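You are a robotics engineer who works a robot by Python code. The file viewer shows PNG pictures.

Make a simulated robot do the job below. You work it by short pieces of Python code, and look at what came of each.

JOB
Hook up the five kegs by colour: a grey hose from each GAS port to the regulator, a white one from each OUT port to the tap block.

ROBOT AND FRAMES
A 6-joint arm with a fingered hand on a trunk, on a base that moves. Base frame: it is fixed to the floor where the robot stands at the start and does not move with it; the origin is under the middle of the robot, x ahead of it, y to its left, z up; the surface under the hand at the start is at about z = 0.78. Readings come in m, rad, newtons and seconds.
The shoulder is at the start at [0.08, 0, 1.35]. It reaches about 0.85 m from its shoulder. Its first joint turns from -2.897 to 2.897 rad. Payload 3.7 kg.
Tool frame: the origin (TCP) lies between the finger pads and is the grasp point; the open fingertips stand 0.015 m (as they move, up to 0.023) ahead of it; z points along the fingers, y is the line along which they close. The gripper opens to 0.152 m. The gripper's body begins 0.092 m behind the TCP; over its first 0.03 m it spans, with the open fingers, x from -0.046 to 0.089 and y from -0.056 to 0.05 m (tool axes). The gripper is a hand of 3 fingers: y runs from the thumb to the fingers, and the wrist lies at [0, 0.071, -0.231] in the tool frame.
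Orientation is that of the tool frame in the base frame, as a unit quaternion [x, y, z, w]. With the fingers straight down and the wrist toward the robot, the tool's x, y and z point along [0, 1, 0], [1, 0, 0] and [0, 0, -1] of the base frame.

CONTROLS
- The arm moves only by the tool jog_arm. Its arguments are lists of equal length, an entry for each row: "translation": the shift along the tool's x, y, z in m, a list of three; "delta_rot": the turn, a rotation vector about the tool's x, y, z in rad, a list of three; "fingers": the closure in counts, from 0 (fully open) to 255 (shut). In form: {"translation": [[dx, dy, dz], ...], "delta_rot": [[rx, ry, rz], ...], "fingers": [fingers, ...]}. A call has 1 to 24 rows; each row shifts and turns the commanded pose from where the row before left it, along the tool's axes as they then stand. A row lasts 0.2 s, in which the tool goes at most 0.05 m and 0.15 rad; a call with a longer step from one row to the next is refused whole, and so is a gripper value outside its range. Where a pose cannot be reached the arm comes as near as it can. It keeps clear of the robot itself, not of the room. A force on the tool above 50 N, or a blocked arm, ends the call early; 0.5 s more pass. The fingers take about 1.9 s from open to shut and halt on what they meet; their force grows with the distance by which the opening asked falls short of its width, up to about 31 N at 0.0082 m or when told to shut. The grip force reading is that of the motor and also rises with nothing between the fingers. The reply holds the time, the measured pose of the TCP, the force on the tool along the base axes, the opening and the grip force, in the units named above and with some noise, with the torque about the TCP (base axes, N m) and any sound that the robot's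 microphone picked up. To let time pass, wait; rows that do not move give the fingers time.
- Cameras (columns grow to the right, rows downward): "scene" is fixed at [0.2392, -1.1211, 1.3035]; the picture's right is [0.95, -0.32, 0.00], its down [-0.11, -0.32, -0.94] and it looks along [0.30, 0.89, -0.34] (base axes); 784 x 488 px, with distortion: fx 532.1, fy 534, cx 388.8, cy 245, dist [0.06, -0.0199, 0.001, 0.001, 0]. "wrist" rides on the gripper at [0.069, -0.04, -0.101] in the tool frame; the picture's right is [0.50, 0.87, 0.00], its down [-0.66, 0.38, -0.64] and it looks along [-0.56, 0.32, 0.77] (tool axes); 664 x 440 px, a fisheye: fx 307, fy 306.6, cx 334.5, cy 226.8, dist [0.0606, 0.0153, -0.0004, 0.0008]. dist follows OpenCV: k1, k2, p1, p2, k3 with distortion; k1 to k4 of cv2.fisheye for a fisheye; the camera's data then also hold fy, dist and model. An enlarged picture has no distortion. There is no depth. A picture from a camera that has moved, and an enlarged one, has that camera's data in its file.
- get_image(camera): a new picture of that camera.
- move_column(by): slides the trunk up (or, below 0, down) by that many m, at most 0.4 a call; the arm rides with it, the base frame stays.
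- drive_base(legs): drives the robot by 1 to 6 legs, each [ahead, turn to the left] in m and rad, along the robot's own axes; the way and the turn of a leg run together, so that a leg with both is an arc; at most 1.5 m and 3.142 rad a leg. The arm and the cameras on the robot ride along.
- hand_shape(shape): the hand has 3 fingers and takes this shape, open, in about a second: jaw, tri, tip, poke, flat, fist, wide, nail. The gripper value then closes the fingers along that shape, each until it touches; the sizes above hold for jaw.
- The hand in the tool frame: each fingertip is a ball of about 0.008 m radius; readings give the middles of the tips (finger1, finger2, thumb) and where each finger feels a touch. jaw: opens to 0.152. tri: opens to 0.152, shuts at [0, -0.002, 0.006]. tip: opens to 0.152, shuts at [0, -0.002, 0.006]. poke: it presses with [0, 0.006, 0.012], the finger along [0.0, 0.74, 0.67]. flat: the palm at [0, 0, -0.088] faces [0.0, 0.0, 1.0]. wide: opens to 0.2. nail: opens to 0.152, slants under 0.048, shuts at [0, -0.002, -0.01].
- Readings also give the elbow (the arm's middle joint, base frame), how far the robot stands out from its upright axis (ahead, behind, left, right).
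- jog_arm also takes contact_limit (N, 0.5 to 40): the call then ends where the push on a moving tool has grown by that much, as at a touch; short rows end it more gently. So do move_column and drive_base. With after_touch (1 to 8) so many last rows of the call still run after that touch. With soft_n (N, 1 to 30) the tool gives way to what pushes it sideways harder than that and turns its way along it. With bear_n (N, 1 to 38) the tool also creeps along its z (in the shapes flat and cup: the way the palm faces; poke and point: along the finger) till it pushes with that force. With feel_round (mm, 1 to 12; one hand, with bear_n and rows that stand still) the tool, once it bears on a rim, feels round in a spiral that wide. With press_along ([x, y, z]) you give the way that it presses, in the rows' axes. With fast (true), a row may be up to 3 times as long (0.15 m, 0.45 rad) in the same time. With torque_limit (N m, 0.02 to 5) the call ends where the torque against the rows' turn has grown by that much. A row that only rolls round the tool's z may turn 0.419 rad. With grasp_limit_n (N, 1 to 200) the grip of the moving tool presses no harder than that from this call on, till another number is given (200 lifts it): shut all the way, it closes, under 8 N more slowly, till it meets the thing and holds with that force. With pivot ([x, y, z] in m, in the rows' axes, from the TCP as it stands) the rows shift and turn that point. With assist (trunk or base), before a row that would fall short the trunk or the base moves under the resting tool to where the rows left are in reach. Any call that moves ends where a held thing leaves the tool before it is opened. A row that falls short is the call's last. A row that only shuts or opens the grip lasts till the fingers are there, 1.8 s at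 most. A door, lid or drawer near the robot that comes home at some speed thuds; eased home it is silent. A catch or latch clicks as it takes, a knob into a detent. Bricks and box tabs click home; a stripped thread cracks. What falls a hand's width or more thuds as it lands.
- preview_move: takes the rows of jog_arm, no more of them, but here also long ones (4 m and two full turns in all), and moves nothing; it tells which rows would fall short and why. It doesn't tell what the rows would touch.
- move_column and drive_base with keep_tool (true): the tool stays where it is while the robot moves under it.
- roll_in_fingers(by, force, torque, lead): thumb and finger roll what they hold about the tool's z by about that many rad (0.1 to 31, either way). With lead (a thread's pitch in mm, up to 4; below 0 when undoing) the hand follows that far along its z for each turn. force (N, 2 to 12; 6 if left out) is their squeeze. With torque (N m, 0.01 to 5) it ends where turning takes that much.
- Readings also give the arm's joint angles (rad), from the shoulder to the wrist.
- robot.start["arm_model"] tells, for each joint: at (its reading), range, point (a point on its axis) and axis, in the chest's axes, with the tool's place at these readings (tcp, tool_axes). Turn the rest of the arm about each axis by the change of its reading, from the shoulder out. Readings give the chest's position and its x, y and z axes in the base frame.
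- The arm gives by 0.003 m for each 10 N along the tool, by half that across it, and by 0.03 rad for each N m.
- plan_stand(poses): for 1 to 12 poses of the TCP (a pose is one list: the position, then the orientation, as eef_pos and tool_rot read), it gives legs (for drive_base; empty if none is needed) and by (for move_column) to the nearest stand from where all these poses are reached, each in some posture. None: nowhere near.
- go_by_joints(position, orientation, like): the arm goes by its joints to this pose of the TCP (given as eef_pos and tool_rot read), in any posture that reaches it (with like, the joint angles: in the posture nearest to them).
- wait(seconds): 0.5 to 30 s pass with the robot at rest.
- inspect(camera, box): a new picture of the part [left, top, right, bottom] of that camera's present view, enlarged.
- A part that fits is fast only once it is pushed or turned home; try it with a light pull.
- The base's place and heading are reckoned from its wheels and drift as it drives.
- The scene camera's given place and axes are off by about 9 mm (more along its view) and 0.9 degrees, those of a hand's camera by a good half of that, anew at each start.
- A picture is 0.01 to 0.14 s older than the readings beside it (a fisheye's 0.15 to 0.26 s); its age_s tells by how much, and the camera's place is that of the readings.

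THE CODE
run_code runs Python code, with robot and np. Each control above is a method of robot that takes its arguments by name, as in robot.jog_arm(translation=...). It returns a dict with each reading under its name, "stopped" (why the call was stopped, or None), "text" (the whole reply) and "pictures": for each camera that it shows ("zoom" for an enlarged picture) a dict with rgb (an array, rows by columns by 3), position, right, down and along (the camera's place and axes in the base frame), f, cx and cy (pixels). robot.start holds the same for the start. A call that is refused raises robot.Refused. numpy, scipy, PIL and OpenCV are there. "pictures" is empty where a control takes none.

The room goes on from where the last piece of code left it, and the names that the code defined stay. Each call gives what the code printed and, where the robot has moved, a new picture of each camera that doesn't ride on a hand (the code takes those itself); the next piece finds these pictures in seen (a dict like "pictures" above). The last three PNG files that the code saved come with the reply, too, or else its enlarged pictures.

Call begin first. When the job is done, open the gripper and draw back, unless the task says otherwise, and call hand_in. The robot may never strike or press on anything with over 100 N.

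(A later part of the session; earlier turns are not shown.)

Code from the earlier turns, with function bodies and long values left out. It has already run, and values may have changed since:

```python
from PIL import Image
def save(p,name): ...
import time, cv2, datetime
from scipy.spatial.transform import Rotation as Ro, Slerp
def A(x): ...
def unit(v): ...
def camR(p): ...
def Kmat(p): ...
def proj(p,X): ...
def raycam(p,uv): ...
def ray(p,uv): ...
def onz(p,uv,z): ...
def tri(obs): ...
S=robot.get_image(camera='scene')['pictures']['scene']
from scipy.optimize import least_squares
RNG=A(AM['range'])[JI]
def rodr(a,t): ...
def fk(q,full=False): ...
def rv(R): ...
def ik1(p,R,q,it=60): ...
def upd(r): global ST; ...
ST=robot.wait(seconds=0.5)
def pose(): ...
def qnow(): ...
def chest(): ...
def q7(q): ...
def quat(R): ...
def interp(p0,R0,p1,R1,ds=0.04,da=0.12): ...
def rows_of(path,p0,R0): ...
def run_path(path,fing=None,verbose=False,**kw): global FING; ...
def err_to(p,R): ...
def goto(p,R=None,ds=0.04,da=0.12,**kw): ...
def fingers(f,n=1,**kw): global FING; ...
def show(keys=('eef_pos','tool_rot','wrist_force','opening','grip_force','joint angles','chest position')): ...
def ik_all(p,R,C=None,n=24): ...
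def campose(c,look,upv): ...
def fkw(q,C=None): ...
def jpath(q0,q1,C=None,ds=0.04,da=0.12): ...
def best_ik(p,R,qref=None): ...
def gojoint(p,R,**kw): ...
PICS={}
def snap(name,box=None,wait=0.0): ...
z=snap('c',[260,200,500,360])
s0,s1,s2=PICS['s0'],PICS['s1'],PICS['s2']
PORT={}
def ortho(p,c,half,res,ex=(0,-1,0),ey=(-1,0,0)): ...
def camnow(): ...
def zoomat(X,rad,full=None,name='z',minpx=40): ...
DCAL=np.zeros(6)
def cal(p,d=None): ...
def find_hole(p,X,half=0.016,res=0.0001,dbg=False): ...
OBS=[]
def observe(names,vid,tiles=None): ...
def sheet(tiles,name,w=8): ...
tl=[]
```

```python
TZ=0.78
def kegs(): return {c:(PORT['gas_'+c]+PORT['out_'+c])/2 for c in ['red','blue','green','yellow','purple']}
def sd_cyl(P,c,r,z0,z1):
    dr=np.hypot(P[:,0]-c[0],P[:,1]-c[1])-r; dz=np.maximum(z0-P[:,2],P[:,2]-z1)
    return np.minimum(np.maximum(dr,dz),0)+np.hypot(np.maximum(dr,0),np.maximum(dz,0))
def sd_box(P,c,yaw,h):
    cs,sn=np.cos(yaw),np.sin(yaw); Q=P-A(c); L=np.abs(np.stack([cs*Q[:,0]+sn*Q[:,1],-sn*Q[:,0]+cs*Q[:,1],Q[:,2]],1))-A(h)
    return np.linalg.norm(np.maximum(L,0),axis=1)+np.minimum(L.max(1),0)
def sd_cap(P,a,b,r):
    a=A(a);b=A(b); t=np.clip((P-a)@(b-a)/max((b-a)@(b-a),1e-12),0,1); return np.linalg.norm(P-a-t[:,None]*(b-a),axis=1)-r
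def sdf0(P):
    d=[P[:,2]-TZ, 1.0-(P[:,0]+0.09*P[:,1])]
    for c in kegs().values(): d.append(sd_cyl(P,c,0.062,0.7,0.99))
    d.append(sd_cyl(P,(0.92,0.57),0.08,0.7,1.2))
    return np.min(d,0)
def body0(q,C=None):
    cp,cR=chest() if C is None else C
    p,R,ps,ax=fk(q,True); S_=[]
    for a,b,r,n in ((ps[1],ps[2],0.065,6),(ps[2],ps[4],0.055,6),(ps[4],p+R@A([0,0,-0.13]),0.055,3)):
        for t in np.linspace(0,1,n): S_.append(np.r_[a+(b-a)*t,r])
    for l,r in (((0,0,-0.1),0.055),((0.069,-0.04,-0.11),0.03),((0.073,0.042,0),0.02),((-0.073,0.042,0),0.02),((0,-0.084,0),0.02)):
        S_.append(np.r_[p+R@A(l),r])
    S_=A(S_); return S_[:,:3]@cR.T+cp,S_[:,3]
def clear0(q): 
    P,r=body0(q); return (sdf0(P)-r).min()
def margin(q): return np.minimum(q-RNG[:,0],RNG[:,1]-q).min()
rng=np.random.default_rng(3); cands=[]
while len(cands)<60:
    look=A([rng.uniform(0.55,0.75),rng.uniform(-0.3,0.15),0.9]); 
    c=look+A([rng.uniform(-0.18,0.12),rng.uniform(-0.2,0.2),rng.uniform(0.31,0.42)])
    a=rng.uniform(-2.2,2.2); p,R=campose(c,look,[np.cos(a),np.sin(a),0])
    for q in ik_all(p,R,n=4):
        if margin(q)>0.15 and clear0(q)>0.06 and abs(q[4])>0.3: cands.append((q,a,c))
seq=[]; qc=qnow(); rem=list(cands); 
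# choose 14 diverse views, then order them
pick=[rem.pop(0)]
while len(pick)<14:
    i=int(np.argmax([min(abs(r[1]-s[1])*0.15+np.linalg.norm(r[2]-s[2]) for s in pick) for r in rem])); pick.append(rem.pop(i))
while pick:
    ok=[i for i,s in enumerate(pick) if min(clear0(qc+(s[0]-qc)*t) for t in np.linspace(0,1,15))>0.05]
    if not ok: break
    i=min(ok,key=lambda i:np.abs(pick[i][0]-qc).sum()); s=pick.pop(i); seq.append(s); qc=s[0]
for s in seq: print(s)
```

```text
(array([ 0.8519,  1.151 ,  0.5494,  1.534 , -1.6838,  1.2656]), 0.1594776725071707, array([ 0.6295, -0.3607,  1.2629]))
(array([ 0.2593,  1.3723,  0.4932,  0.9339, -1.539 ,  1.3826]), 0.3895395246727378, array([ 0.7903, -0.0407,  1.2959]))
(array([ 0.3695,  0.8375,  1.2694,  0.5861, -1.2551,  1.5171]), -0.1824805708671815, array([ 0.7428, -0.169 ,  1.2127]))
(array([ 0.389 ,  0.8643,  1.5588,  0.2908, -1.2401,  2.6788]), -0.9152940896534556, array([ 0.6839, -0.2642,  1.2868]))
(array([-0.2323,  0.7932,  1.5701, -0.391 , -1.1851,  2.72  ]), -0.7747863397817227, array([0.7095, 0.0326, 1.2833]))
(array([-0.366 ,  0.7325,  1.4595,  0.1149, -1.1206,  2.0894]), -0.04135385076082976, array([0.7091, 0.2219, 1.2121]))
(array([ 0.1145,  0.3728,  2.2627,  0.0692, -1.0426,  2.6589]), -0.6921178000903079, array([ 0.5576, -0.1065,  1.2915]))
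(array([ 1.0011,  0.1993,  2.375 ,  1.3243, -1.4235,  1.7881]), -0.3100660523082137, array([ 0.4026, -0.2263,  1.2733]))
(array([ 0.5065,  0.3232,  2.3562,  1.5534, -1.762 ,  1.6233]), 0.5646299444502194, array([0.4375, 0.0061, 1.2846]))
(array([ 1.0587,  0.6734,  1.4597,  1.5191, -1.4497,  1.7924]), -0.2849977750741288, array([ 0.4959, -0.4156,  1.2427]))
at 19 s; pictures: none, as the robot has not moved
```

```python
def goq(q,**kw):
    r=run_path(jpath(qnow(),q),**kw)
    if np.abs(qnow()-q).max()>0.15: print('q mismatch',qnow(),q)
    return r
def settle(t=0.7): return upd(robot.wait(seconds=t))
t0=time.time()
for i,s in enumerate(seq):
    goq(s[0]); settle(); n=len(OBS); observe(PORT,i+1); print(i,len(OBS)-n,round(time.time()-t0),ST['chest position'])
def bundle(obs,free_views=True,verbose=True):
    names=sorted({o[1] for o in obs}); 
    Rc=A([camR(o[2]) for o in obs]); Pc=A([o[2]['position'] for o in obs]); rays=A([raycam(o[2],o[3])[0] for o in obs]); idx=[names.index(o[1]) for o in obs]
    def res(x):
        d=x[:6]; X=x[6:].reshape(-1,3)[idx]; dR=Ro.from_rotvec(d[3:]).as_matrix()
        c=np.einsum('nij,ni->nj',Rc,X-Pc)-d[:3]; c=c@dR
        return np.r_[np.cross(c,rays).ravel()*1000,d[:3]/0.005*0.1,d[3:]/0.01*0.1]
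    x0=np.r_[DCAL,A([PORT[k] for k in names]).ravel()]
    s=least_squares(res,x0,loss='soft_l1',f_scale=0.5,x_scale=0.001)
    e=np.linalg.norm(res(s.x)[:-6].reshape(-1,3),axis=1)
    if verbose:
        print('cal',s.x[:6],'rms',np.sqrt((e**2).mean()),'med',np.median(e))
        print('sd',np.sqrt(np.diag(np.linalg.inv(s.jac.T@s.jac))[:6])*np.median(e))
        for v in sorted({o[0] for o in obs}): print(v,np.round([a for a,o in zip(e,obs) if o[0]==v],1))
    return s.x[:6],dict(zip(names,s.x[6:].reshape(-1,3)))
d,PP=bundle(OBS)
for k in PP: print(k,PP[k],sum(o[1]==k for o in OBS))
```

```text
0 18 21 [-0.0002, -0.0008, 1.349]
1 17 44 [-0.0001, -0.0008, 1.349]
2 8 58 [-0.0, -0.0007, 1.349]
3 16 82 [-0.0001, -0.0007, 1.349]
4 14 102 [-0.0006, 0.0009, 1.3502]
5 11 118 [0.0001, -0.0002, 1.3503]
6 15 142 [0.0001, -0.0002, 1.3503]
7 18 165 [0.0001, -0.0003, 1.3503]
8 17 187 [0.0, -0.0003, 1.3503]
9 10 207 [0.0001, -0.0004, 1.3503]
cal [ 0.0006  0.      0.0177 -0.0003 -0.0067  0.0006] rms 0.5831283025520593 med 0.49133482286485464
sd [0.0003 0.0004 0.0003 0.0008 0.0007 0.0004]
0 [0.8 1.  1.3 1.  1.1 1.1 1.  1.3 0.9 0.8 0.7 0.8]
1 [0.5 0.5 0.4 0.8 0.5 0.4 0.3 0.2 0.3 0.4 0.5 0.5 0.5 0.2 0.2 0.1 0.2 0.3]
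2 [1.2 1.2 1.1 0.6 0.8 0.7 0.7 0.7 0.7 0.8 0.6 0.4 0.5 1.3 1.4 0.8 0.6]
3 [0.6 0.7 0.7 0.6 0.5 0.6 0.7 0.6]
4 [0.4 0.2 0.3 0.3 0.2 0.3 0.2 0.3 0.4 0.4 0.4 0.3 0.4 0.2 0.5 0.4]
5 [0.8 0.5 0.6 0.6 0.4 0.5 0.5 0.6 0.6 0.5 0.4 0.5 0.6 0.6]
6 [0.3 0.2 0.5 0.3 0.3 0.4 0.4 0.4 0.3 0.2 0.2]
7 [0.5 0.5 0.6 0.1 0.1 0.1 0.2 0.5 0.4 0.4 0.3 0.4 0.8 0.8 0.6]
8 [0.2 0.1 0.1 0.6 0.5 0.3 0.5 0.5 0.5 0.5 0.4 0.3 0.5 0.4 0.7 0.8 0.6 0.6]
9 [0.1 0.1 0.2 0.2 0.1 0.1 0.3 0.3 0.4 0.3 0.2 0.1 0.2 0.3 0.7 0.4 0.5]
10 [0.6 0.8 0.7 0.6 0.9 0.8 0.6 0.7 0.6 0.5]
gas_blue [0.8388 0.0747 0.9754] 6
gas_green [ 0.7862 -0.1265  0.9754] 8
gas_purple [ 0.5812 -0.3444  0.9748] 6
gas_red [ 0.4687 -0.1296  0.9754] 7
gas_yellow [0.5021 0.0085 0.9754] 6
out_blue [0.8403 0.0286 0.9754] 6
out_green [ 0.7907 -0.1721  0.9755] 10
out_purple [ 0.5816 -0.3907  0.9747] 6
out_red [ 0.4734 -0.1755  0.9753] 6
out_yellow [ 0.5068 -0.0375  0.9757] 7
reg_blue [0.6307 0.1436 0.8308] 6
reg_green [0.6353 0.0978 0.8307] 6
reg_purple [0.6445 0.0058 0.8305] 9
reg_red [0.6262 0.1896 0.8307] 8
reg_yellow [0.6401 0.0516 0.8302] 7
tap_blue [ 0.6577 -0.1261  0.8307] 10
tap_green [ 0.6712 -0.2638  0.8306] 11
tap_purple [ 0.6623 -0.1719  0.8306] 10
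tap_red [ 0.6667 -0.2179  0.8308] 11
tap_yellow [ 0.6528 -0.08    0.8309] 10
at 48 s; pictures: scene, 243_zoom.png, 244_zoom.png, 245_zoom.png
```

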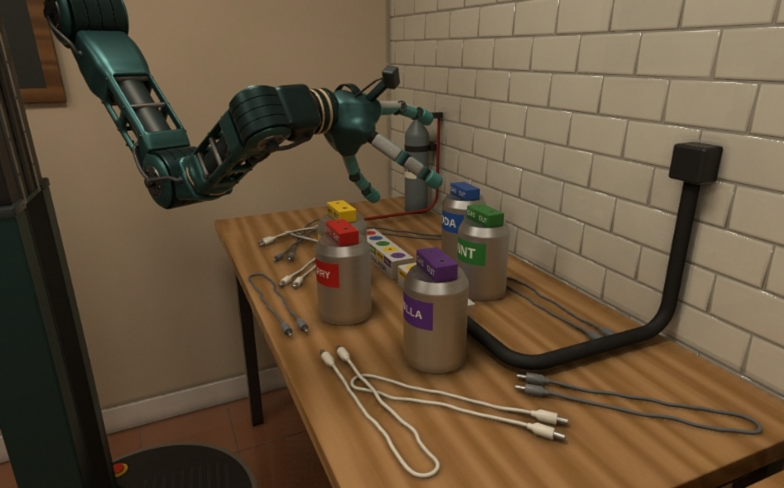

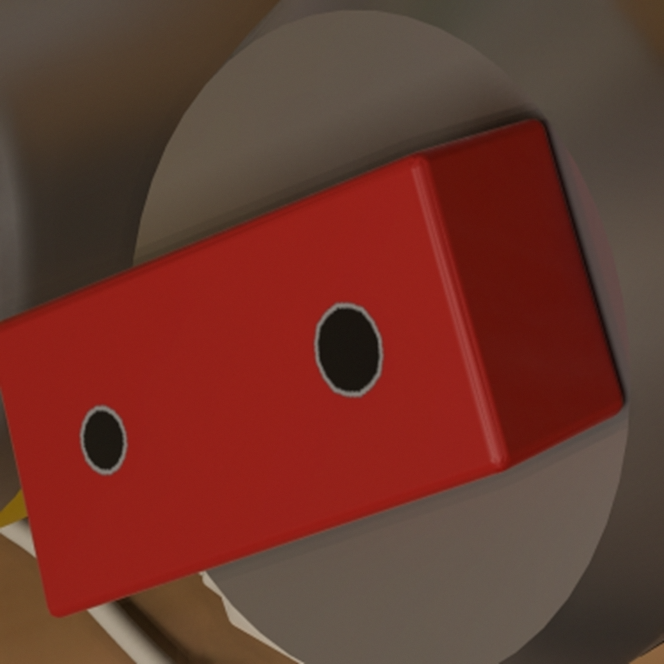

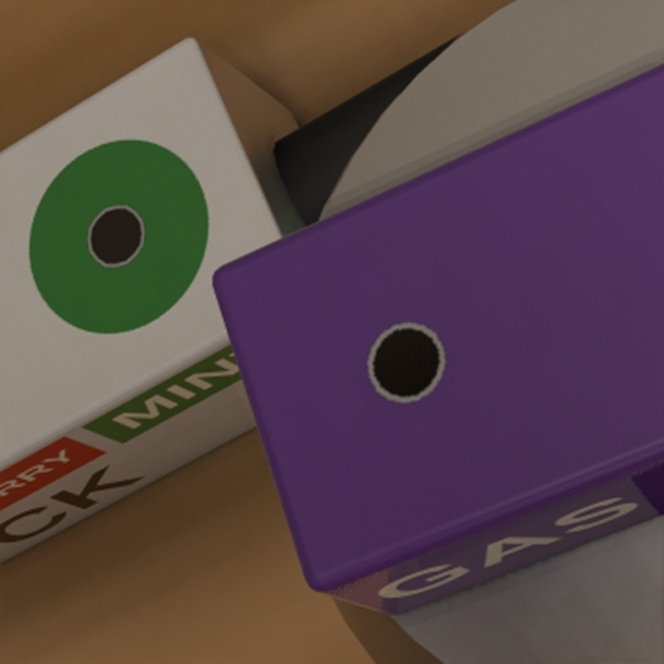

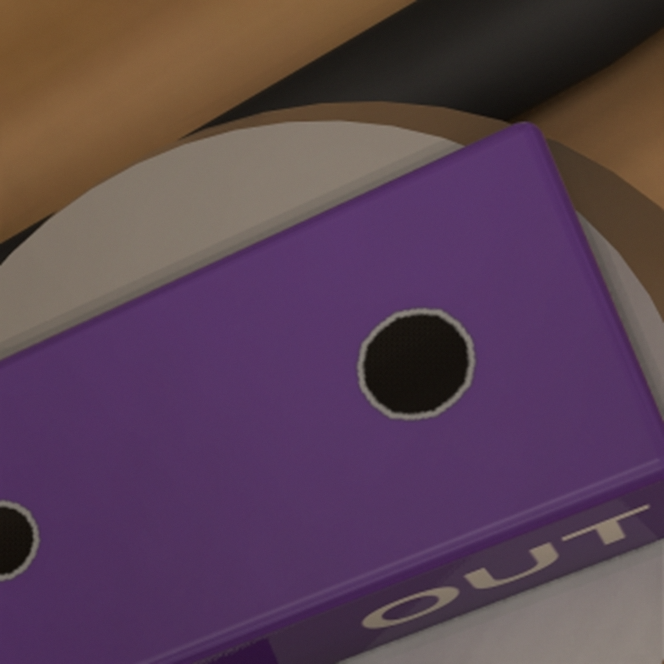

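```python
DCAL=d.copy(); PORT.update(PP)
import pickle
p,R=campose([0.55,-0.42,1.28],[0.55,-0.42,0.78],[1,-0.3,0]); q=best_ik(p,R); print(q,clear0(q)); goq(q); settle()
tl=[]
for sh in ['jaw','tri','tip','nail']:
    robot.hand_shape(shape=sh)
    for f in (150,180,200,215,230,255):
        r=fingers(f,3); print(sh,f,r['opening'],r['grip_force'],r['fingertips'])
        if f==215: 
            tl.append(snap('x')['rgb'][:,112:552])
            if sh in('jaw','nail'):
                uv=proj(S,pose()[0])[0]; save(robot.inspect(camera='scene',box=[int(uv[0]-150),int(uv[1]-100),int(uv[0]+50),int(uv[1]+30)])['pictures']['zoom'],sh+'.png')
    fingers(0)
sheet(tl,'t.png',2)
```

```text
[ 0.9782  0.911   1.3331  1.1208 -1.6369  1.6296] 0.09168818249144632
jaw 150 0.0631 0.0 [[0.0338, 0.0198, 0.0065], [-0.0336, 0.0202, 0.006], [0.0004, -0.0389, 0.0056]]
jaw 180 0.0452 0.0 [[0.0252, 0.0156, 0.0062], [-0.0244, 0.0148, 0.0059], [0.0009, -0.0299, 0.0055]]
jaw 200 0.0319 0.1 [[0.0207, 0.0124, 0.0061], [-0.0212, 0.0124, 0.0071], [-0.0004, -0.0236, 0.0057]]
jaw 215 0.024 0.1 [[0.0168, 0.0094, 0.0064], [-0.0177, 0.0109, 0.0055], [-0.0005, -0.0197, 0.0062]]
jaw 230 0.0151 0.0 [[0.0134, 0.0069, 0.0053], [-0.0129, 0.0082, 0.0052], [-0.0003, -0.0153, 0.0061]]
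jaw 255 0.0001 31.3 [[0.005, 0.0032, 0.0058], [-0.0053, 0.0031, 0.0057], [0.0002, -0.0055, 0.0051]]
tri 150 0.0623 0.0 [[0.0332, 0.0188, 0.006], [-0.0332, 0.0191, 0.0062], [-0.0004, -0.0397, 0.006]]
tri 180 0.0429 0.0 [[0.0267, 0.015, 0.0057], [-0.0261, 0.0155, 0.0063], [-0.0001, -0.0297, 0.0067]]
tri 200 0.0319 0.0 [[0.0204, 0.0109, 0.0068], [-0.0212, 0.0116, 0.0056], [0.0002, -0.0249, 0.006]]
tri 215 0.0223 0.0 [[0.0174, 0.0102, 0.0052], [-0.0171, 0.0099, 0.006], [0.0005, -0.0197, 0.0053]]
tri 230 0.0128 0.1 [[0.0123, 0.0072, 0.0055], [-0.0129, 0.0069, 0.0071], [-0.0005, -0.0154, 0.0054]]
tri 255 0.0002 31.0 [[0.0055, 0.0031, 0.0073], [-0.0049, 0.003, 0.0061], [-0.0003, -0.0061, 0.006]]
tip 150 0.0631 0.2 [[0.034, 0.0196, 0.0062], [-0.0337, 0.0192, 0.0053], [0.0003, -0.0393, 0.0064]]
tip 180 0.0445 0.1 [[0.0265, 0.0151, 0.0063], [-0.0261, 0.015, 0.0059], [0.0002, -0.0298, 0.0059]]
tip 200 0.0332 0.1 [[0.0205, 0.0126, 0.0059], [-0.021, 0.0122, 0.0057], [-0.0001, -0.0252, 0.0057]]
tip 215 0.0232 0.1 [[0.0173, 0.0095, 0.0058], [-0.0169, 0.01, 0.0054], [-0.0003, -0.0195, 0.0064]]
tip 230 0.0153 0.0 [[0.0127, 0.0078, 0.0053], [-0.0118, 0.0072, 0.0052], [-0.0002, -0.016, 0.0061]]
tip 255 0.0 30.9 [[0.0048, 0.0029, 0.0065], [-0.0052, 0.0029, 0.0047], [-0.0001, -0.0062, 0.0063]]
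nail 150 0.0619 0.1 [[0.0331, 0.0204, -0.0005], [-0.0332, 0.0201, 0.0001], [-0.0005, -0.0396, 0.0005]]
nail 180 0.0432 0.1 [[0.0262, 0.0145, -0.0101], [-0.0257, 0.0148, -0.0093], [0.0, -0.0303, -0.0098]]
nail 200 0.0307 0.1 [[0.0202, 0.0112, -0.0098], [-0.0199, 0.0124, -0.01], [-0.0006, -0.0249, -0.0094]]
nail 215 0.0233 0.0 [[0.0167, 0.0102, -0.0099], [-0.0168, 0.01, -0.0096], [0.0002, -0.0198, -0.0101]]
nail 230 0.0151 0.0 [[0.0128, 0.0086, -0.0102], [-0.0132, 0.0081, -0.01], [0.0002, -0.0155, -0.0099]]
nail 255 0.0 30.8 [[0.0057, 0.003, -0.0102], [-0.0059, 0.0027, -0.0095], [0.0, -0.0061, -0.0114]]
at 97 s; pictures: scene, jaw.png, nail.png, t.png
```

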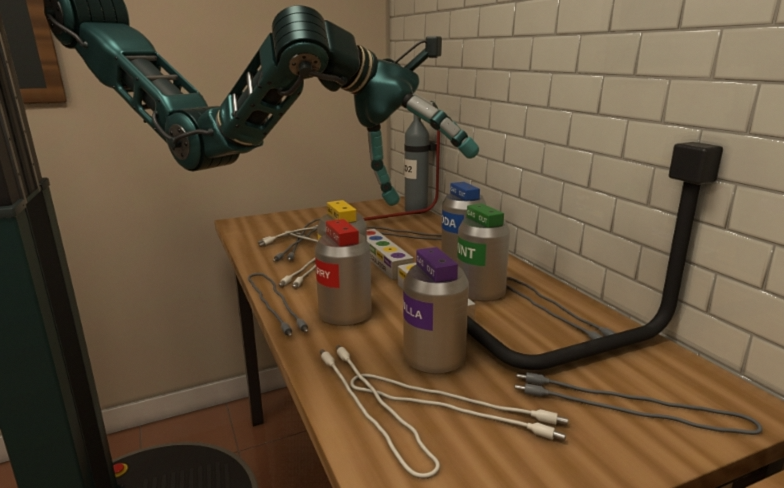

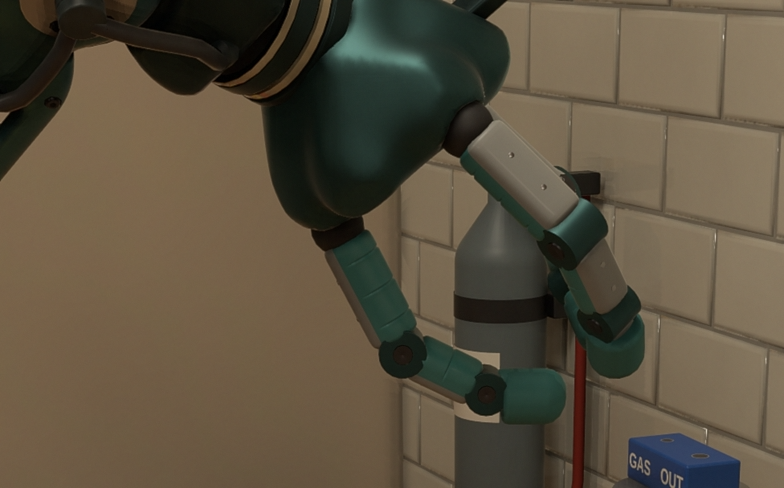

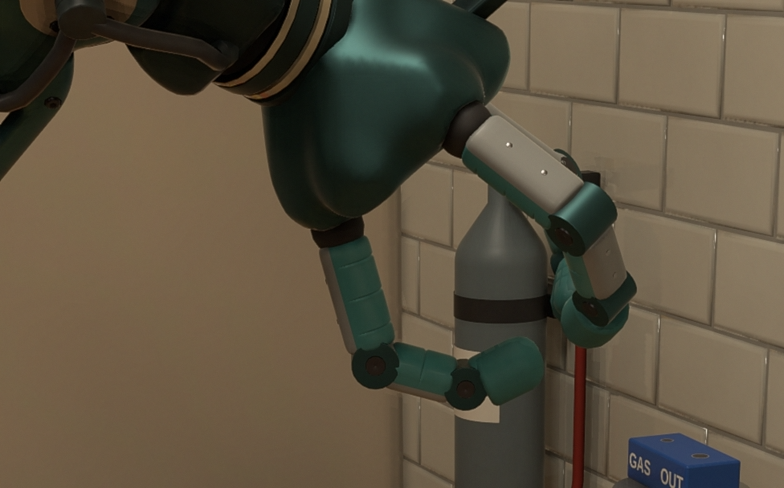

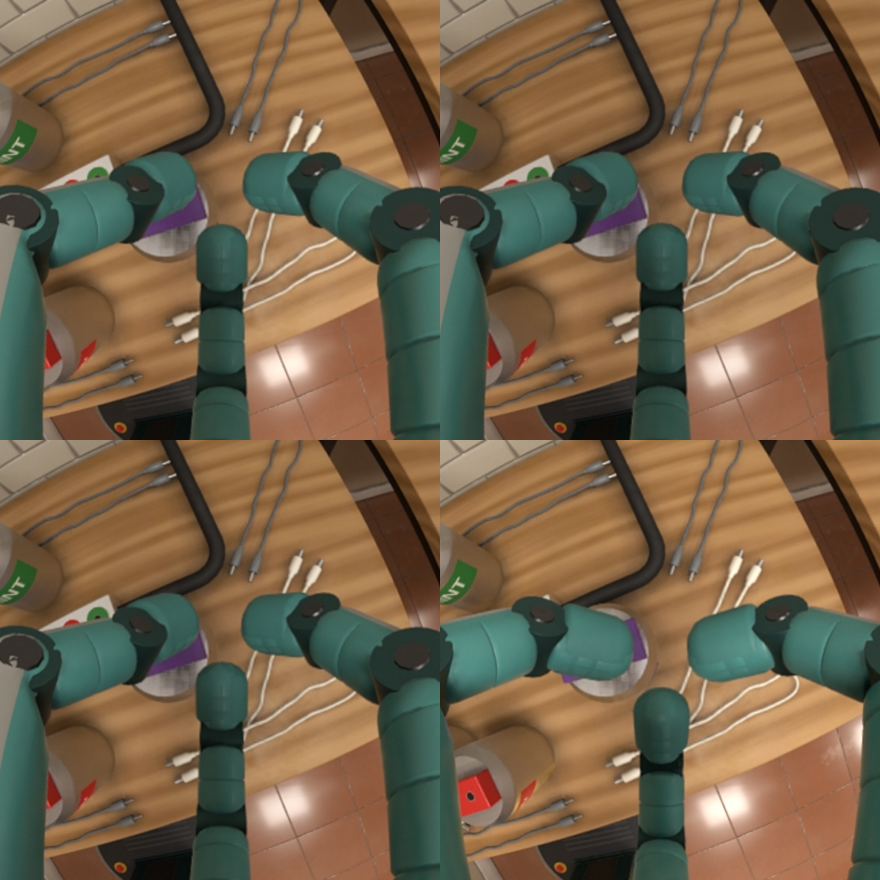

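```python
robot.hand_shape(shape='jaw'); FING=0
p,R=campose([0.62,-0.52,1.2],[0.68,-0.54,0.78],[1,-0.5,0]); q=best_ik(p,R); print(q,None if q is None else clear0(q))
goq(q); settle()
from PIL import ImageDraw
def grid_im(im,c,res,step=0.01,lab=1,ex=(0,-1,0),ey=(-1,0,0),col=(0,255,255),tick=6):
    I=Image.fromarray(im); D=ImageDraw.Draw(I); h,w=im.shape[:2]
    for k in range(-200,200):
        y=np.round(c[1]/step)*step+k*step; u=(w-1)/2-(y-c[1])/res
        if 0<=u<w:
            D.line([(u,0),(u,tick)],fill=col); D.line([(u,h-tick),(u,h)],fill=col)
            if round(y/step)%lab==0: D.text((u-12,tick),'%.2f'%y,fill=col)
        x=np.round(c[0]/step)*step+k*step; v=(h-1)/2-(x-c[0])/res
        if 0<=v<h:
            D.line([(0,v),(tick,v)],fill=col); D.line([(w-tick,v),(w,v)],fill=col)
            if round(x/step)%lab==0: D.text((tick+2,v-5),'%.2f'%x,fill=col)
    return np.array(I)
LAST={}
def top(c,half,name,res=None,lab=2,step=0.01):
    c=A(c); z=zoomat(c,half*1.1); res=half*2/800 if res is None else res
    im,G=ortho(cal(z),c,half,res); Image.fromarray(grid_im(im,c,res,step,lab)).save(name+'.png'); LAST[name]=(c,res,im.shape,cal(z),im); return im
def tp(name,u,v):
    c,res,sh=LAST[name][:3]; return c+A([-(v-(sh[0]-1)/2)*res,-(u-(sh[1]-1)/2)*res,0])
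top([0.69,-0.585,0.789],0.05,'a'); top([0.725,-0.48,0.789],0.05,'b')
```

```text
None None
Traceback (most recent call last):
  File "code12", line 4, in <module>
    goq(q); settle()
    ~~~^^^
  File "code10", line 3, in goq
    r=run_path(jpath(qnow(),q),**kw)
               ~~~~~^^^^^^^^^^
  File "code5", line 8, in jpath
    q=q0+(q1-q0)*k/N; p,R=fkw(q,C)
          ~~^~~
TypeError: unsupported operand type(s) for -: 'NoneType' and 'float'
at 98 s; pictures: scene
```

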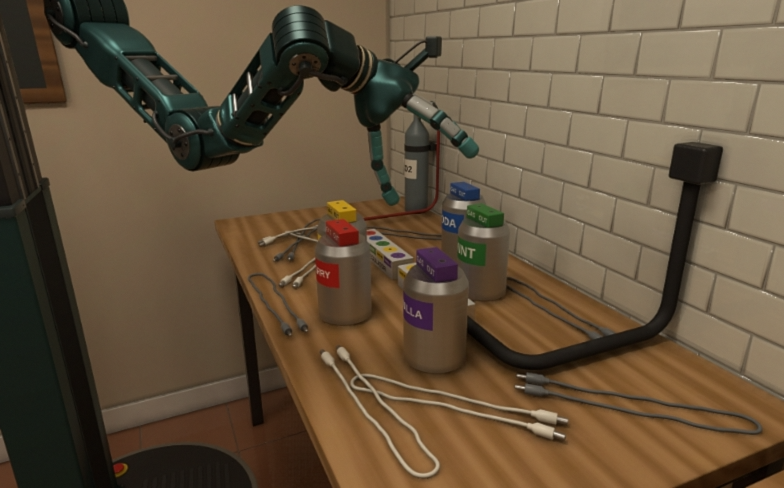

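```python
from PIL import ImageDraw
def grid_im(im,c,res,step=0.01,lab=1,col=(0,255,255),tick=6):
    I=Image.fromarray(im); D=ImageDraw.Draw(I); h,w=im.shape[:2]
    for k in range(-200,200):
        y=np.round(c[1]/step)*step+k*step; u=(w-1)/2-(y-c[1])/res
        if 0<=u<w:
            D.line([(u,0),(u,tick)],fill=col); D.line([(u,h-tick),(u,h)],fill=col)
            if round(y/step)%lab==0: D.text((u-12,tick),'%.2f'%y,fill=col)
        x=np.round(c[0]/step)*step+k*step; v=(h-1)/2-(x-c[0])/res
        if 0<=v<h:
            D.line([(0,v),(tick,v)],fill=col); D.line([(w-tick,v),(w,v)],fill=col)
            if round(x/step)%lab==0: D.text((tick+2,v-5),'%.2f'%x,fill=col)
    return np.array(I)
LAST={}
def top(c,half,name,res=None,lab=2,step=0.01):
    c=A(c); z=zoomat(c,half*1.1); res=half*2/800 if res is None else res
    im,G=ortho(cal(z),c,half,res); Image.fromarray(grid_im(im,c,res,step,lab)).save(name+'.png'); LAST[name]=(c,res,im.shape,cal(z),im); return im
def tp(name,u,v):
    c,res,sh=LAST[name][:3]; return c+A([-(v-(sh[0]-1)/2)*res,-(u-(sh[1]-1)/2)*res,0])
p,R=campose([0.62,-0.5,1.24],[0.62,-0.5,0.78],[1,-0.7,0]); q=best_ik(p,R); print(q,None if q is None else clear0(q))
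if q is not None and clear0(q)>0.03:
    goq(q); settle()
    top([0.69,-0.585,0.789],0.05,'a'); top([0.725,-0.48,0.789],0.05,'b')
```

```text
[ 0.8913  1.0986  0.7511  0.9585 -1.1263  1.4773] 0.05621240888889471
at 100 s; pictures: scene, a.png, b.png
```

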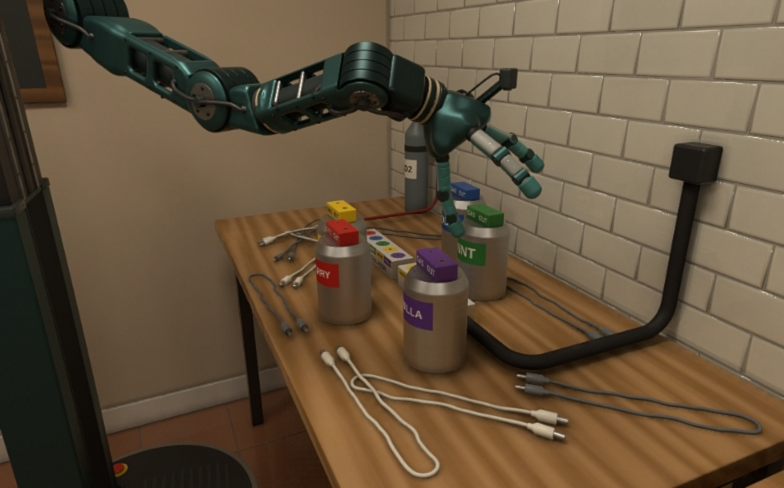

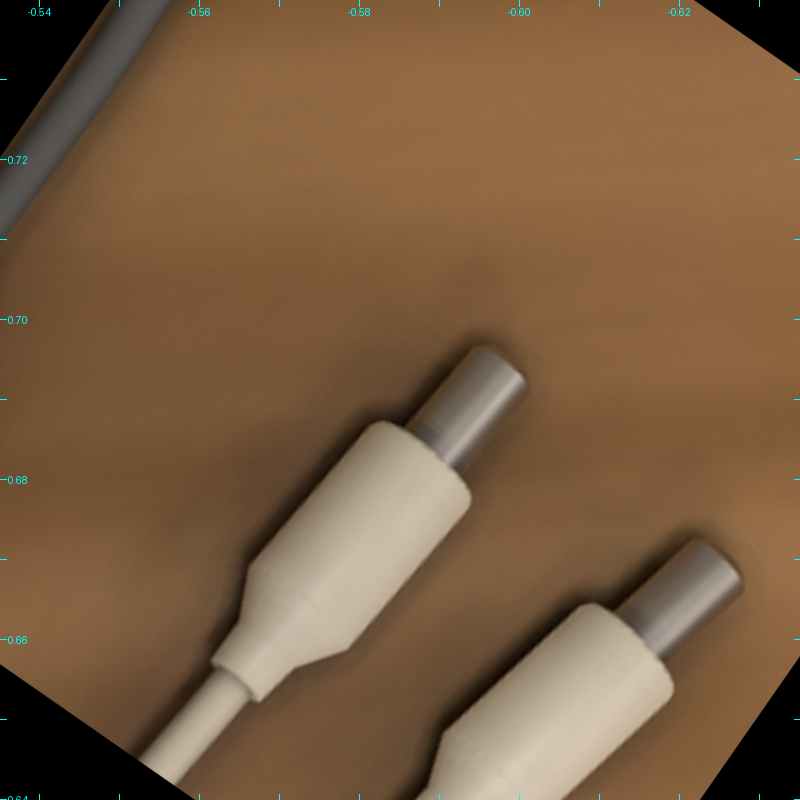

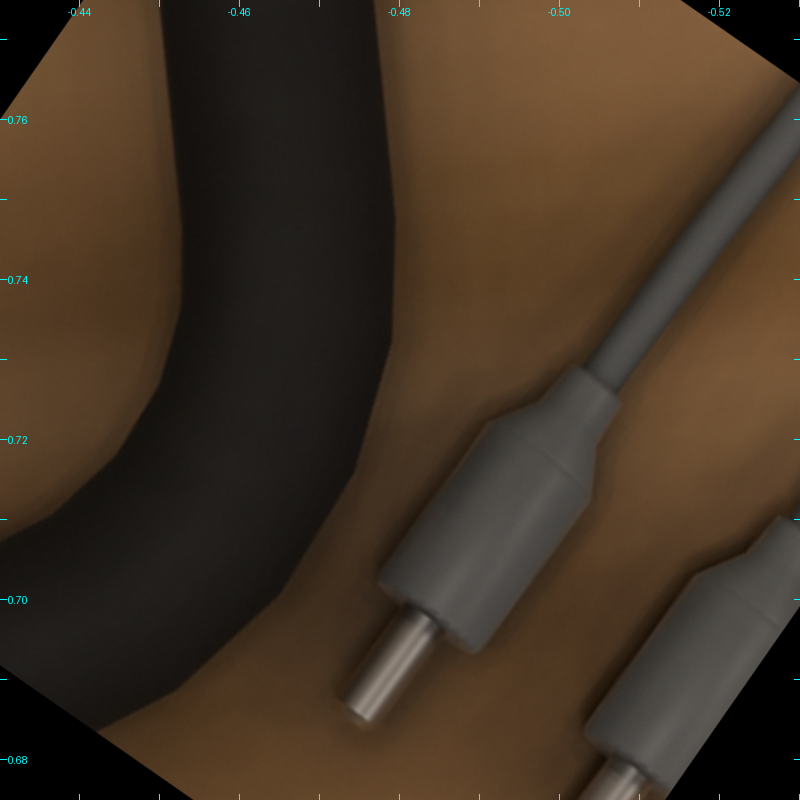

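```python
def szoom(X,rad,name=None,cam=None):
    uv=proj(scal(S),X)[0]; d=np.linalg.norm(A(X)-S['position']); h=max(20,535*rad/d)
    b=[max(0,int(uv[0]-h*1.6)),max(0,int(uv[1]-h)),min(784,int(uv[0]+h*1.6)),min(488,int(uv[1]+h))]
    z=robot.inspect(camera='scene',box=b)['pictures']['zoom']
    if name: save(z,name+'.png')
    return z
SCAL=np.zeros(6)
def scal(p): return cal(p,SCAL)
tl=[];so=[]
for k in PORT:
    if k.startswith('tap') and k!='tap_yellow': continue
    z=szoom(PORT[k],0.06); zc=scal(z)
    P,r,im=find_hole(zc,PORT[k],half=0.06,res=0.0002,dbg=True)
    if k in('gas_purple','gas_red','gas_blue','reg_green'): 
        I=z['rgb'].copy()
        for kk in PORT:
            u=proj(zc,PORT[kk])[0]
            if np.abs(u).max()<2000: cv2.drawMarker(I,(int(u[0]),int(u[1])),(0,255,255),cv2.MARKER_CROSS,8,1)
        tl.append(I); PICS['sc_'+k]=z
sheet(tl,'t.png',2)
```

```text
at 100 s; pictures: t.png
```

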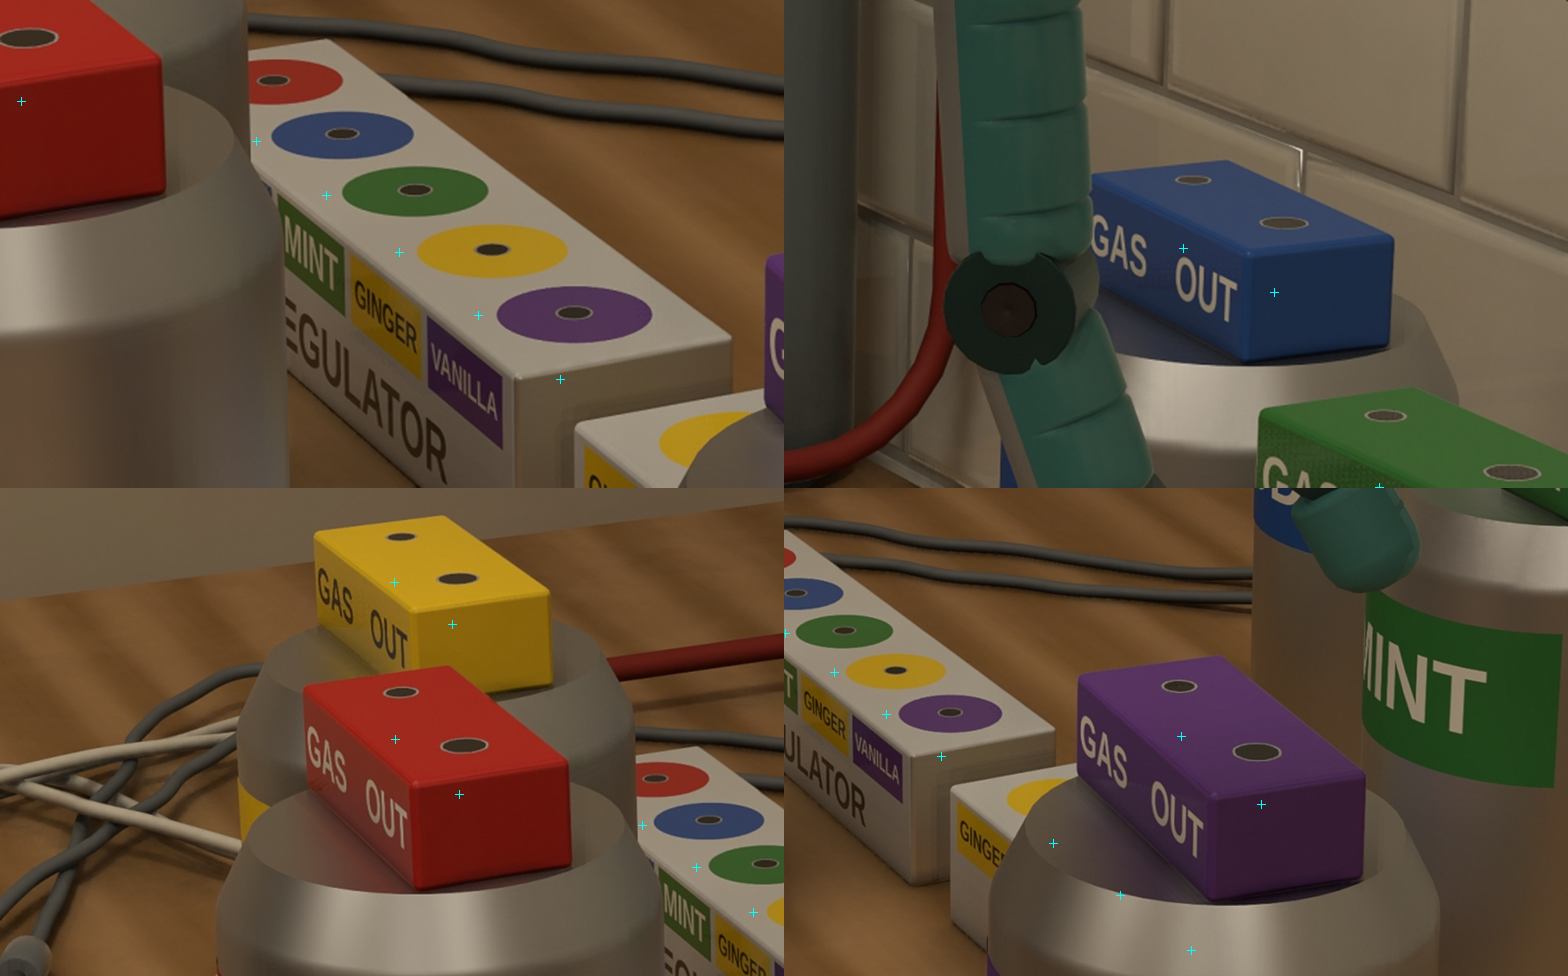

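```python
so=[('sc_reg_green',k,uv) for k,uv in dict(reg_red=(273,80),reg_blue=(342,133),reg_green=(415,189.5),reg_yellow=(492,249.5),reg_purple=(573.5,312.5),out_red=(28,38)).items()]
so+=[('sc_gas_blue',k,(uv[0]-784,uv[1])) for k,uv in dict(gas_blue=(1192.5,180),out_blue=(1284,222.5),gas_green=(1385,415),out_green=(1512,472)).items()]
so+=[('sc_gas_red',k,(uv[0],uv[1]-488)) for k,uv in dict(gas_yellow=(401,537),out_yellow=(458,578.5),gas_red=(401,692),out_red=(464,745.5)).items()]
so+=[('sc_gas_purple',k,(uv[0]-784,uv[1]-488)) for k,uv in dict(gas_purple=(1179,686),out_purple=(1256.5,751.5),reg_purple=(950,712.5)).items()]
f=lambda d:np.concatenate([proj(cal(PICS[a],d),PORT[k])[0]-A(uv) for a,k,uv in so])
s=least_squares(f,np.zeros(6),x_scale=0.001); SCAL=s.x; print(SCAL,np.round(f(SCAL),1))
fingers(222,3); settle()
p,R=pose()
z=szoom(p+R@A([0,0,-0.05]),0.09); PICS['fs']=z; I=z['rgb'].copy()
for t in ST['fingertips']:
    u=proj(scal(z),p+R@A(t))[0]; d=(p+R@A(t)-z['position'])@z['along']; cv2.circle(I,(int(u[0]),int(u[1])),int(0.008*z['f']/d),(0,255,255),1)
Image.fromarray(I).save('a.png')
z=snap('fw',[220,110,450,340]); I=z['rgb'].copy()
for t in ST['fingertips']:
    u=proj(cal(z),p+R@A(t))[0]; d=(p+R@A(t)-cal(z)['position'])@z['along']; cv2.circle(I,(int(u[0]),int(u[1])),int(0.008*z['f']/d),(0,255,255),1)
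Image.fromarray(I).save('b.png')
# thumb plane view
im,G=ortho(scal(PICS['fs']),p+R@A([0,-0.04,-0.05]),0.08,0.0002,ex=R@A([0,1,0]),ey=R@A([0,0,1]))
for k in range(0,801,50): im[k%800,::4]=(0,255,255); im[::4,k%800]=(0,255,255)
Image.fromarray(im).save('c.png'); print(ST['fingertips'], R.T@unit(p-S['position']))
```

```text
[ 0.0083  0.0032 -0.0046 -0.0091 -0.0088  0.0074] [ 0.4  0.3  0.2  0.   0.  -0.   1.   1.9  0.7  0.9 -1.1 -0.8  0.  -0.4 -0.9  0.  -0.6  0.  -2.1 -1.1  1.  -0.8  0.7 -1.5 -0.7 -0.8 -0.1 -0.5  0.8  1.   1.2
  1.8  0.5  0.2]
[[0.0156, 0.0091, 0.006], [-0.0151, 0.0095, 0.006], [0.0005, -0.018, 0.0062]] [-0.6557 -0.7382  0.1581]
at 104 s; pictures: scene, a.png, b.png, c.png
```

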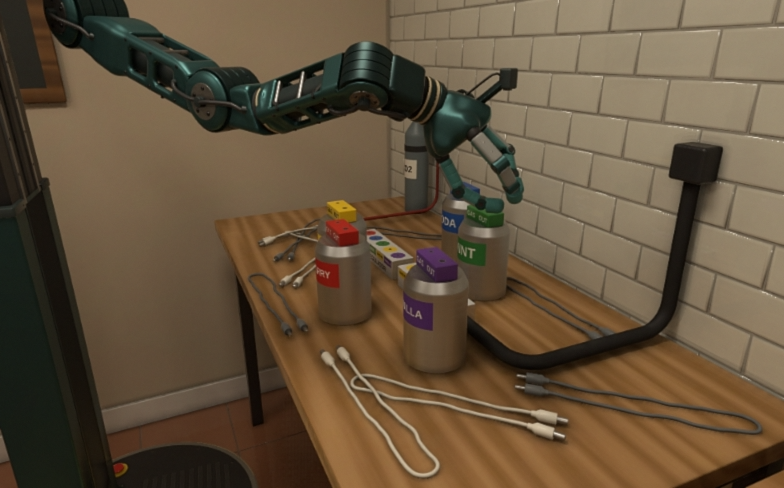

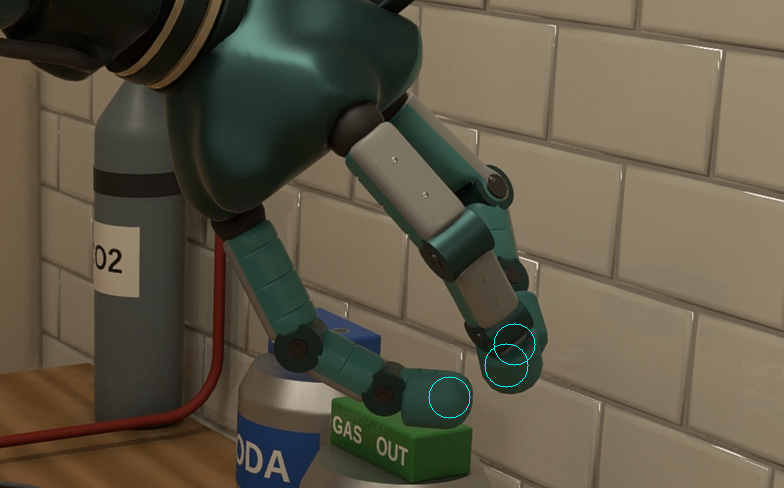

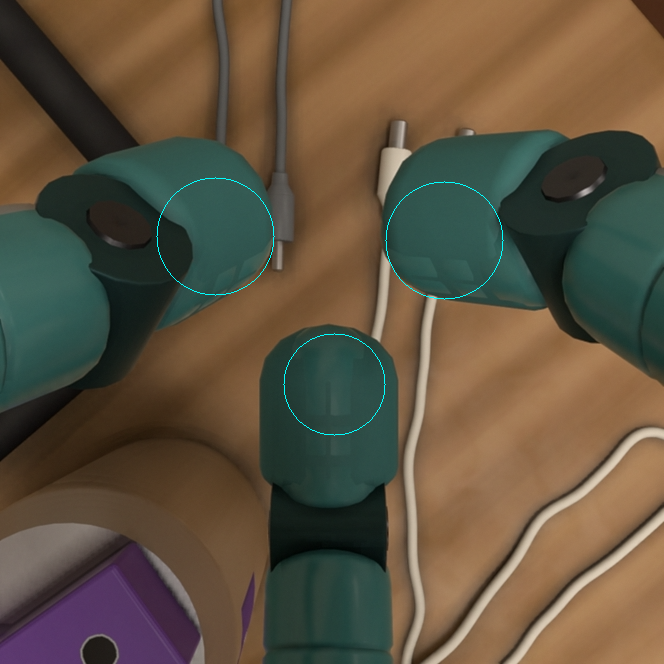

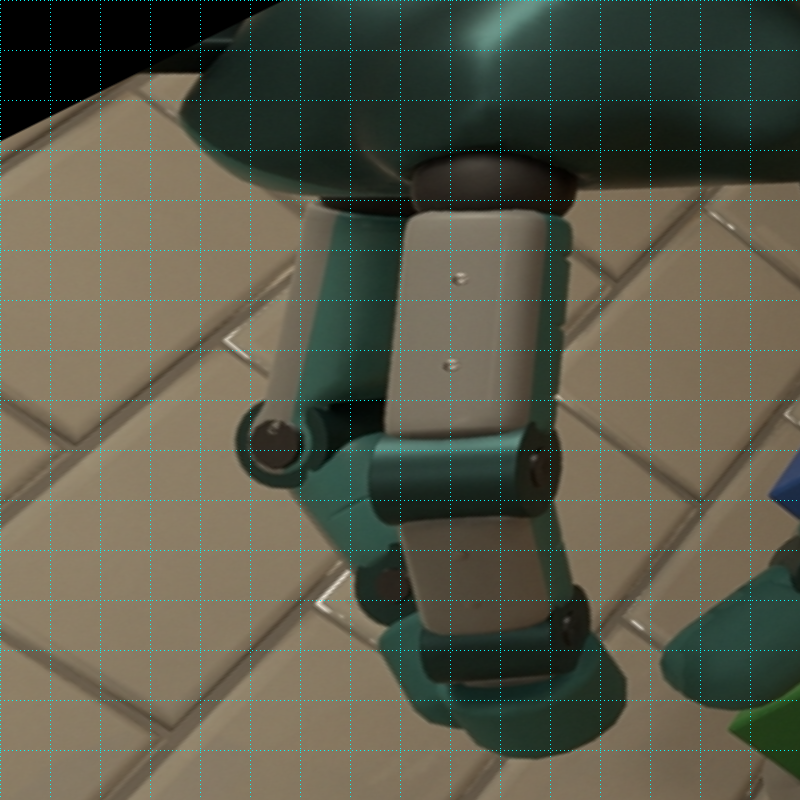

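```python
p,R=pose(); zc=scal(PICS['fs']); er=A([-0.866,0.5,0]); en=A([0.5,0.866,0])
def inplane(uv,off):
    d=R.T@ray(zc,uv)[0]; o=R.T@(zc['position']-p); t=(off-o@en)/(d@en); X=o+t*d; return np.round([X@er,X[2]],4)
for n,uv,off in (('tip',(449,397),0),('dist',(385,397),0.011),('knuck',(299,349),0.013),('base',(238,217),0),('tipend',(471,400),0),('tipbot',(447,427),0),('tiptop',(440,370),0),('tipb2',(408,421),0),('tipt2',(407,369),0),('palm',(210,215),0),('palm2',(168,100),0)):
    print(n,inplane(uv,off))
print(robot.start['text'][-600:])
print(ST['text'])
```

```text
tip [0.0179 0.0058]
dist [ 0.0338 -0.0094]
knuck [ 0.0476 -0.0424]
base [ 0.0389 -0.0936]
tipend [0.0121 0.0114]
tipbot [0.0252 0.0146]
tiptop [ 0.0144 -0.0042]
tipb2 [0.0354 0.0044]
tipt2 [ 0.0238 -0.0116]
palm [ 0.0467 -0.1005]
palm2 [ 0.0328 -0.1426]
: [0.5189, 0.2995, 0.9869]
tool_rot: [0.707, 0.707, 0.0, 0.0]
wrist_force: [-0.5, 0.3, -0.2]
wrist_torque: [0.03, 0.01, 0.0]
opening: 0.1519
grip_force: 0.1
shape: jaw
fingertips: [[0.0734, 0.0422, 0.006], [-0.0725, 0.0416, 0.0067], [0.0006, -0.0839, 0.0052]]
joint angles: [-0.532, 1.304, 0.0, 0.108, 0.368, -2.011, 0.586]
elbow: [0.3711, 0.1712, 1.2926]
trunk travel left (down, up): [-0.711, 0.129]
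robot x, y, heading: [-0.0016, 0.0014, 0.001]
stands out: [0.651, 0.268, 0.395, 0.304]
chest position: [-0.0007, 0.0003, 1.351]
chest axes: [[1.0, 0.0, 0.0], [0.0, 1.0, -0.0001], [0.0, 0.0001, 1.0]]
time: 103.8
eef_pos: [0.6233, -0.5033, 1.1108]
tool_rot: [0.794, -0.503, 0.342, 0.018]
wrist_force: [0.5, 0.4, 0.6]
mean force: [-0.16, -0.14, 0.04]
wrist_torque: [0.02, 0.01, 0.04]
opening: 0.0196
grip_force: 0.0
shape: jaw
fingertips: [[0.0156, 0.0091, 0.006], [-0.0151, 0.0095, 0.006], [0.0005, -0.018, 0.0062]]
joint angles: [0.89, 1.101, 0.0, 0.749, 0.956, -1.129, 1.473]
elbow: [0.2818, -0.2505, 1.2252]
trunk travel left (down, up): [-0.711, 0.129]
robot x, y, heading: [-0.0016, 0.0014, 0.001]
stands out: [0.66, 0.268, 0.304, 0.548]
chest position: [0.0001, -0.0004, 1.3503]
chest axes: [[1.0, 0.0, 0.0], [0.0, 1.0, 0.0002], [0.0, -0.0002, 1.0]]
at 104 s; pictures: none, as the robot has not moved
```

```python
def mapimg(p,name,c=(0.66,0,0.783),half=(0.75,0.42),res=0.001):
    im,G=ortho(cal(p),c,half,res); im=grid_im(im,A(c),res,0.05,2); Image.fromarray(im).save(name+'.png'); LAST[name]=(A(c),res,im.shape,cal(p),im)
mapimg(s0,'a',(0.66,0.35,0.783),(0.42,0.42)); mapimg(s1,'b',(0.66,0,0.783),(0.5,0.42)); mapimg(s2,'c',(0.68,-0.35,0.783),(0.42,0.42))
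```

```text
at 104 s; pictures: a.png, b.png, c.png
```

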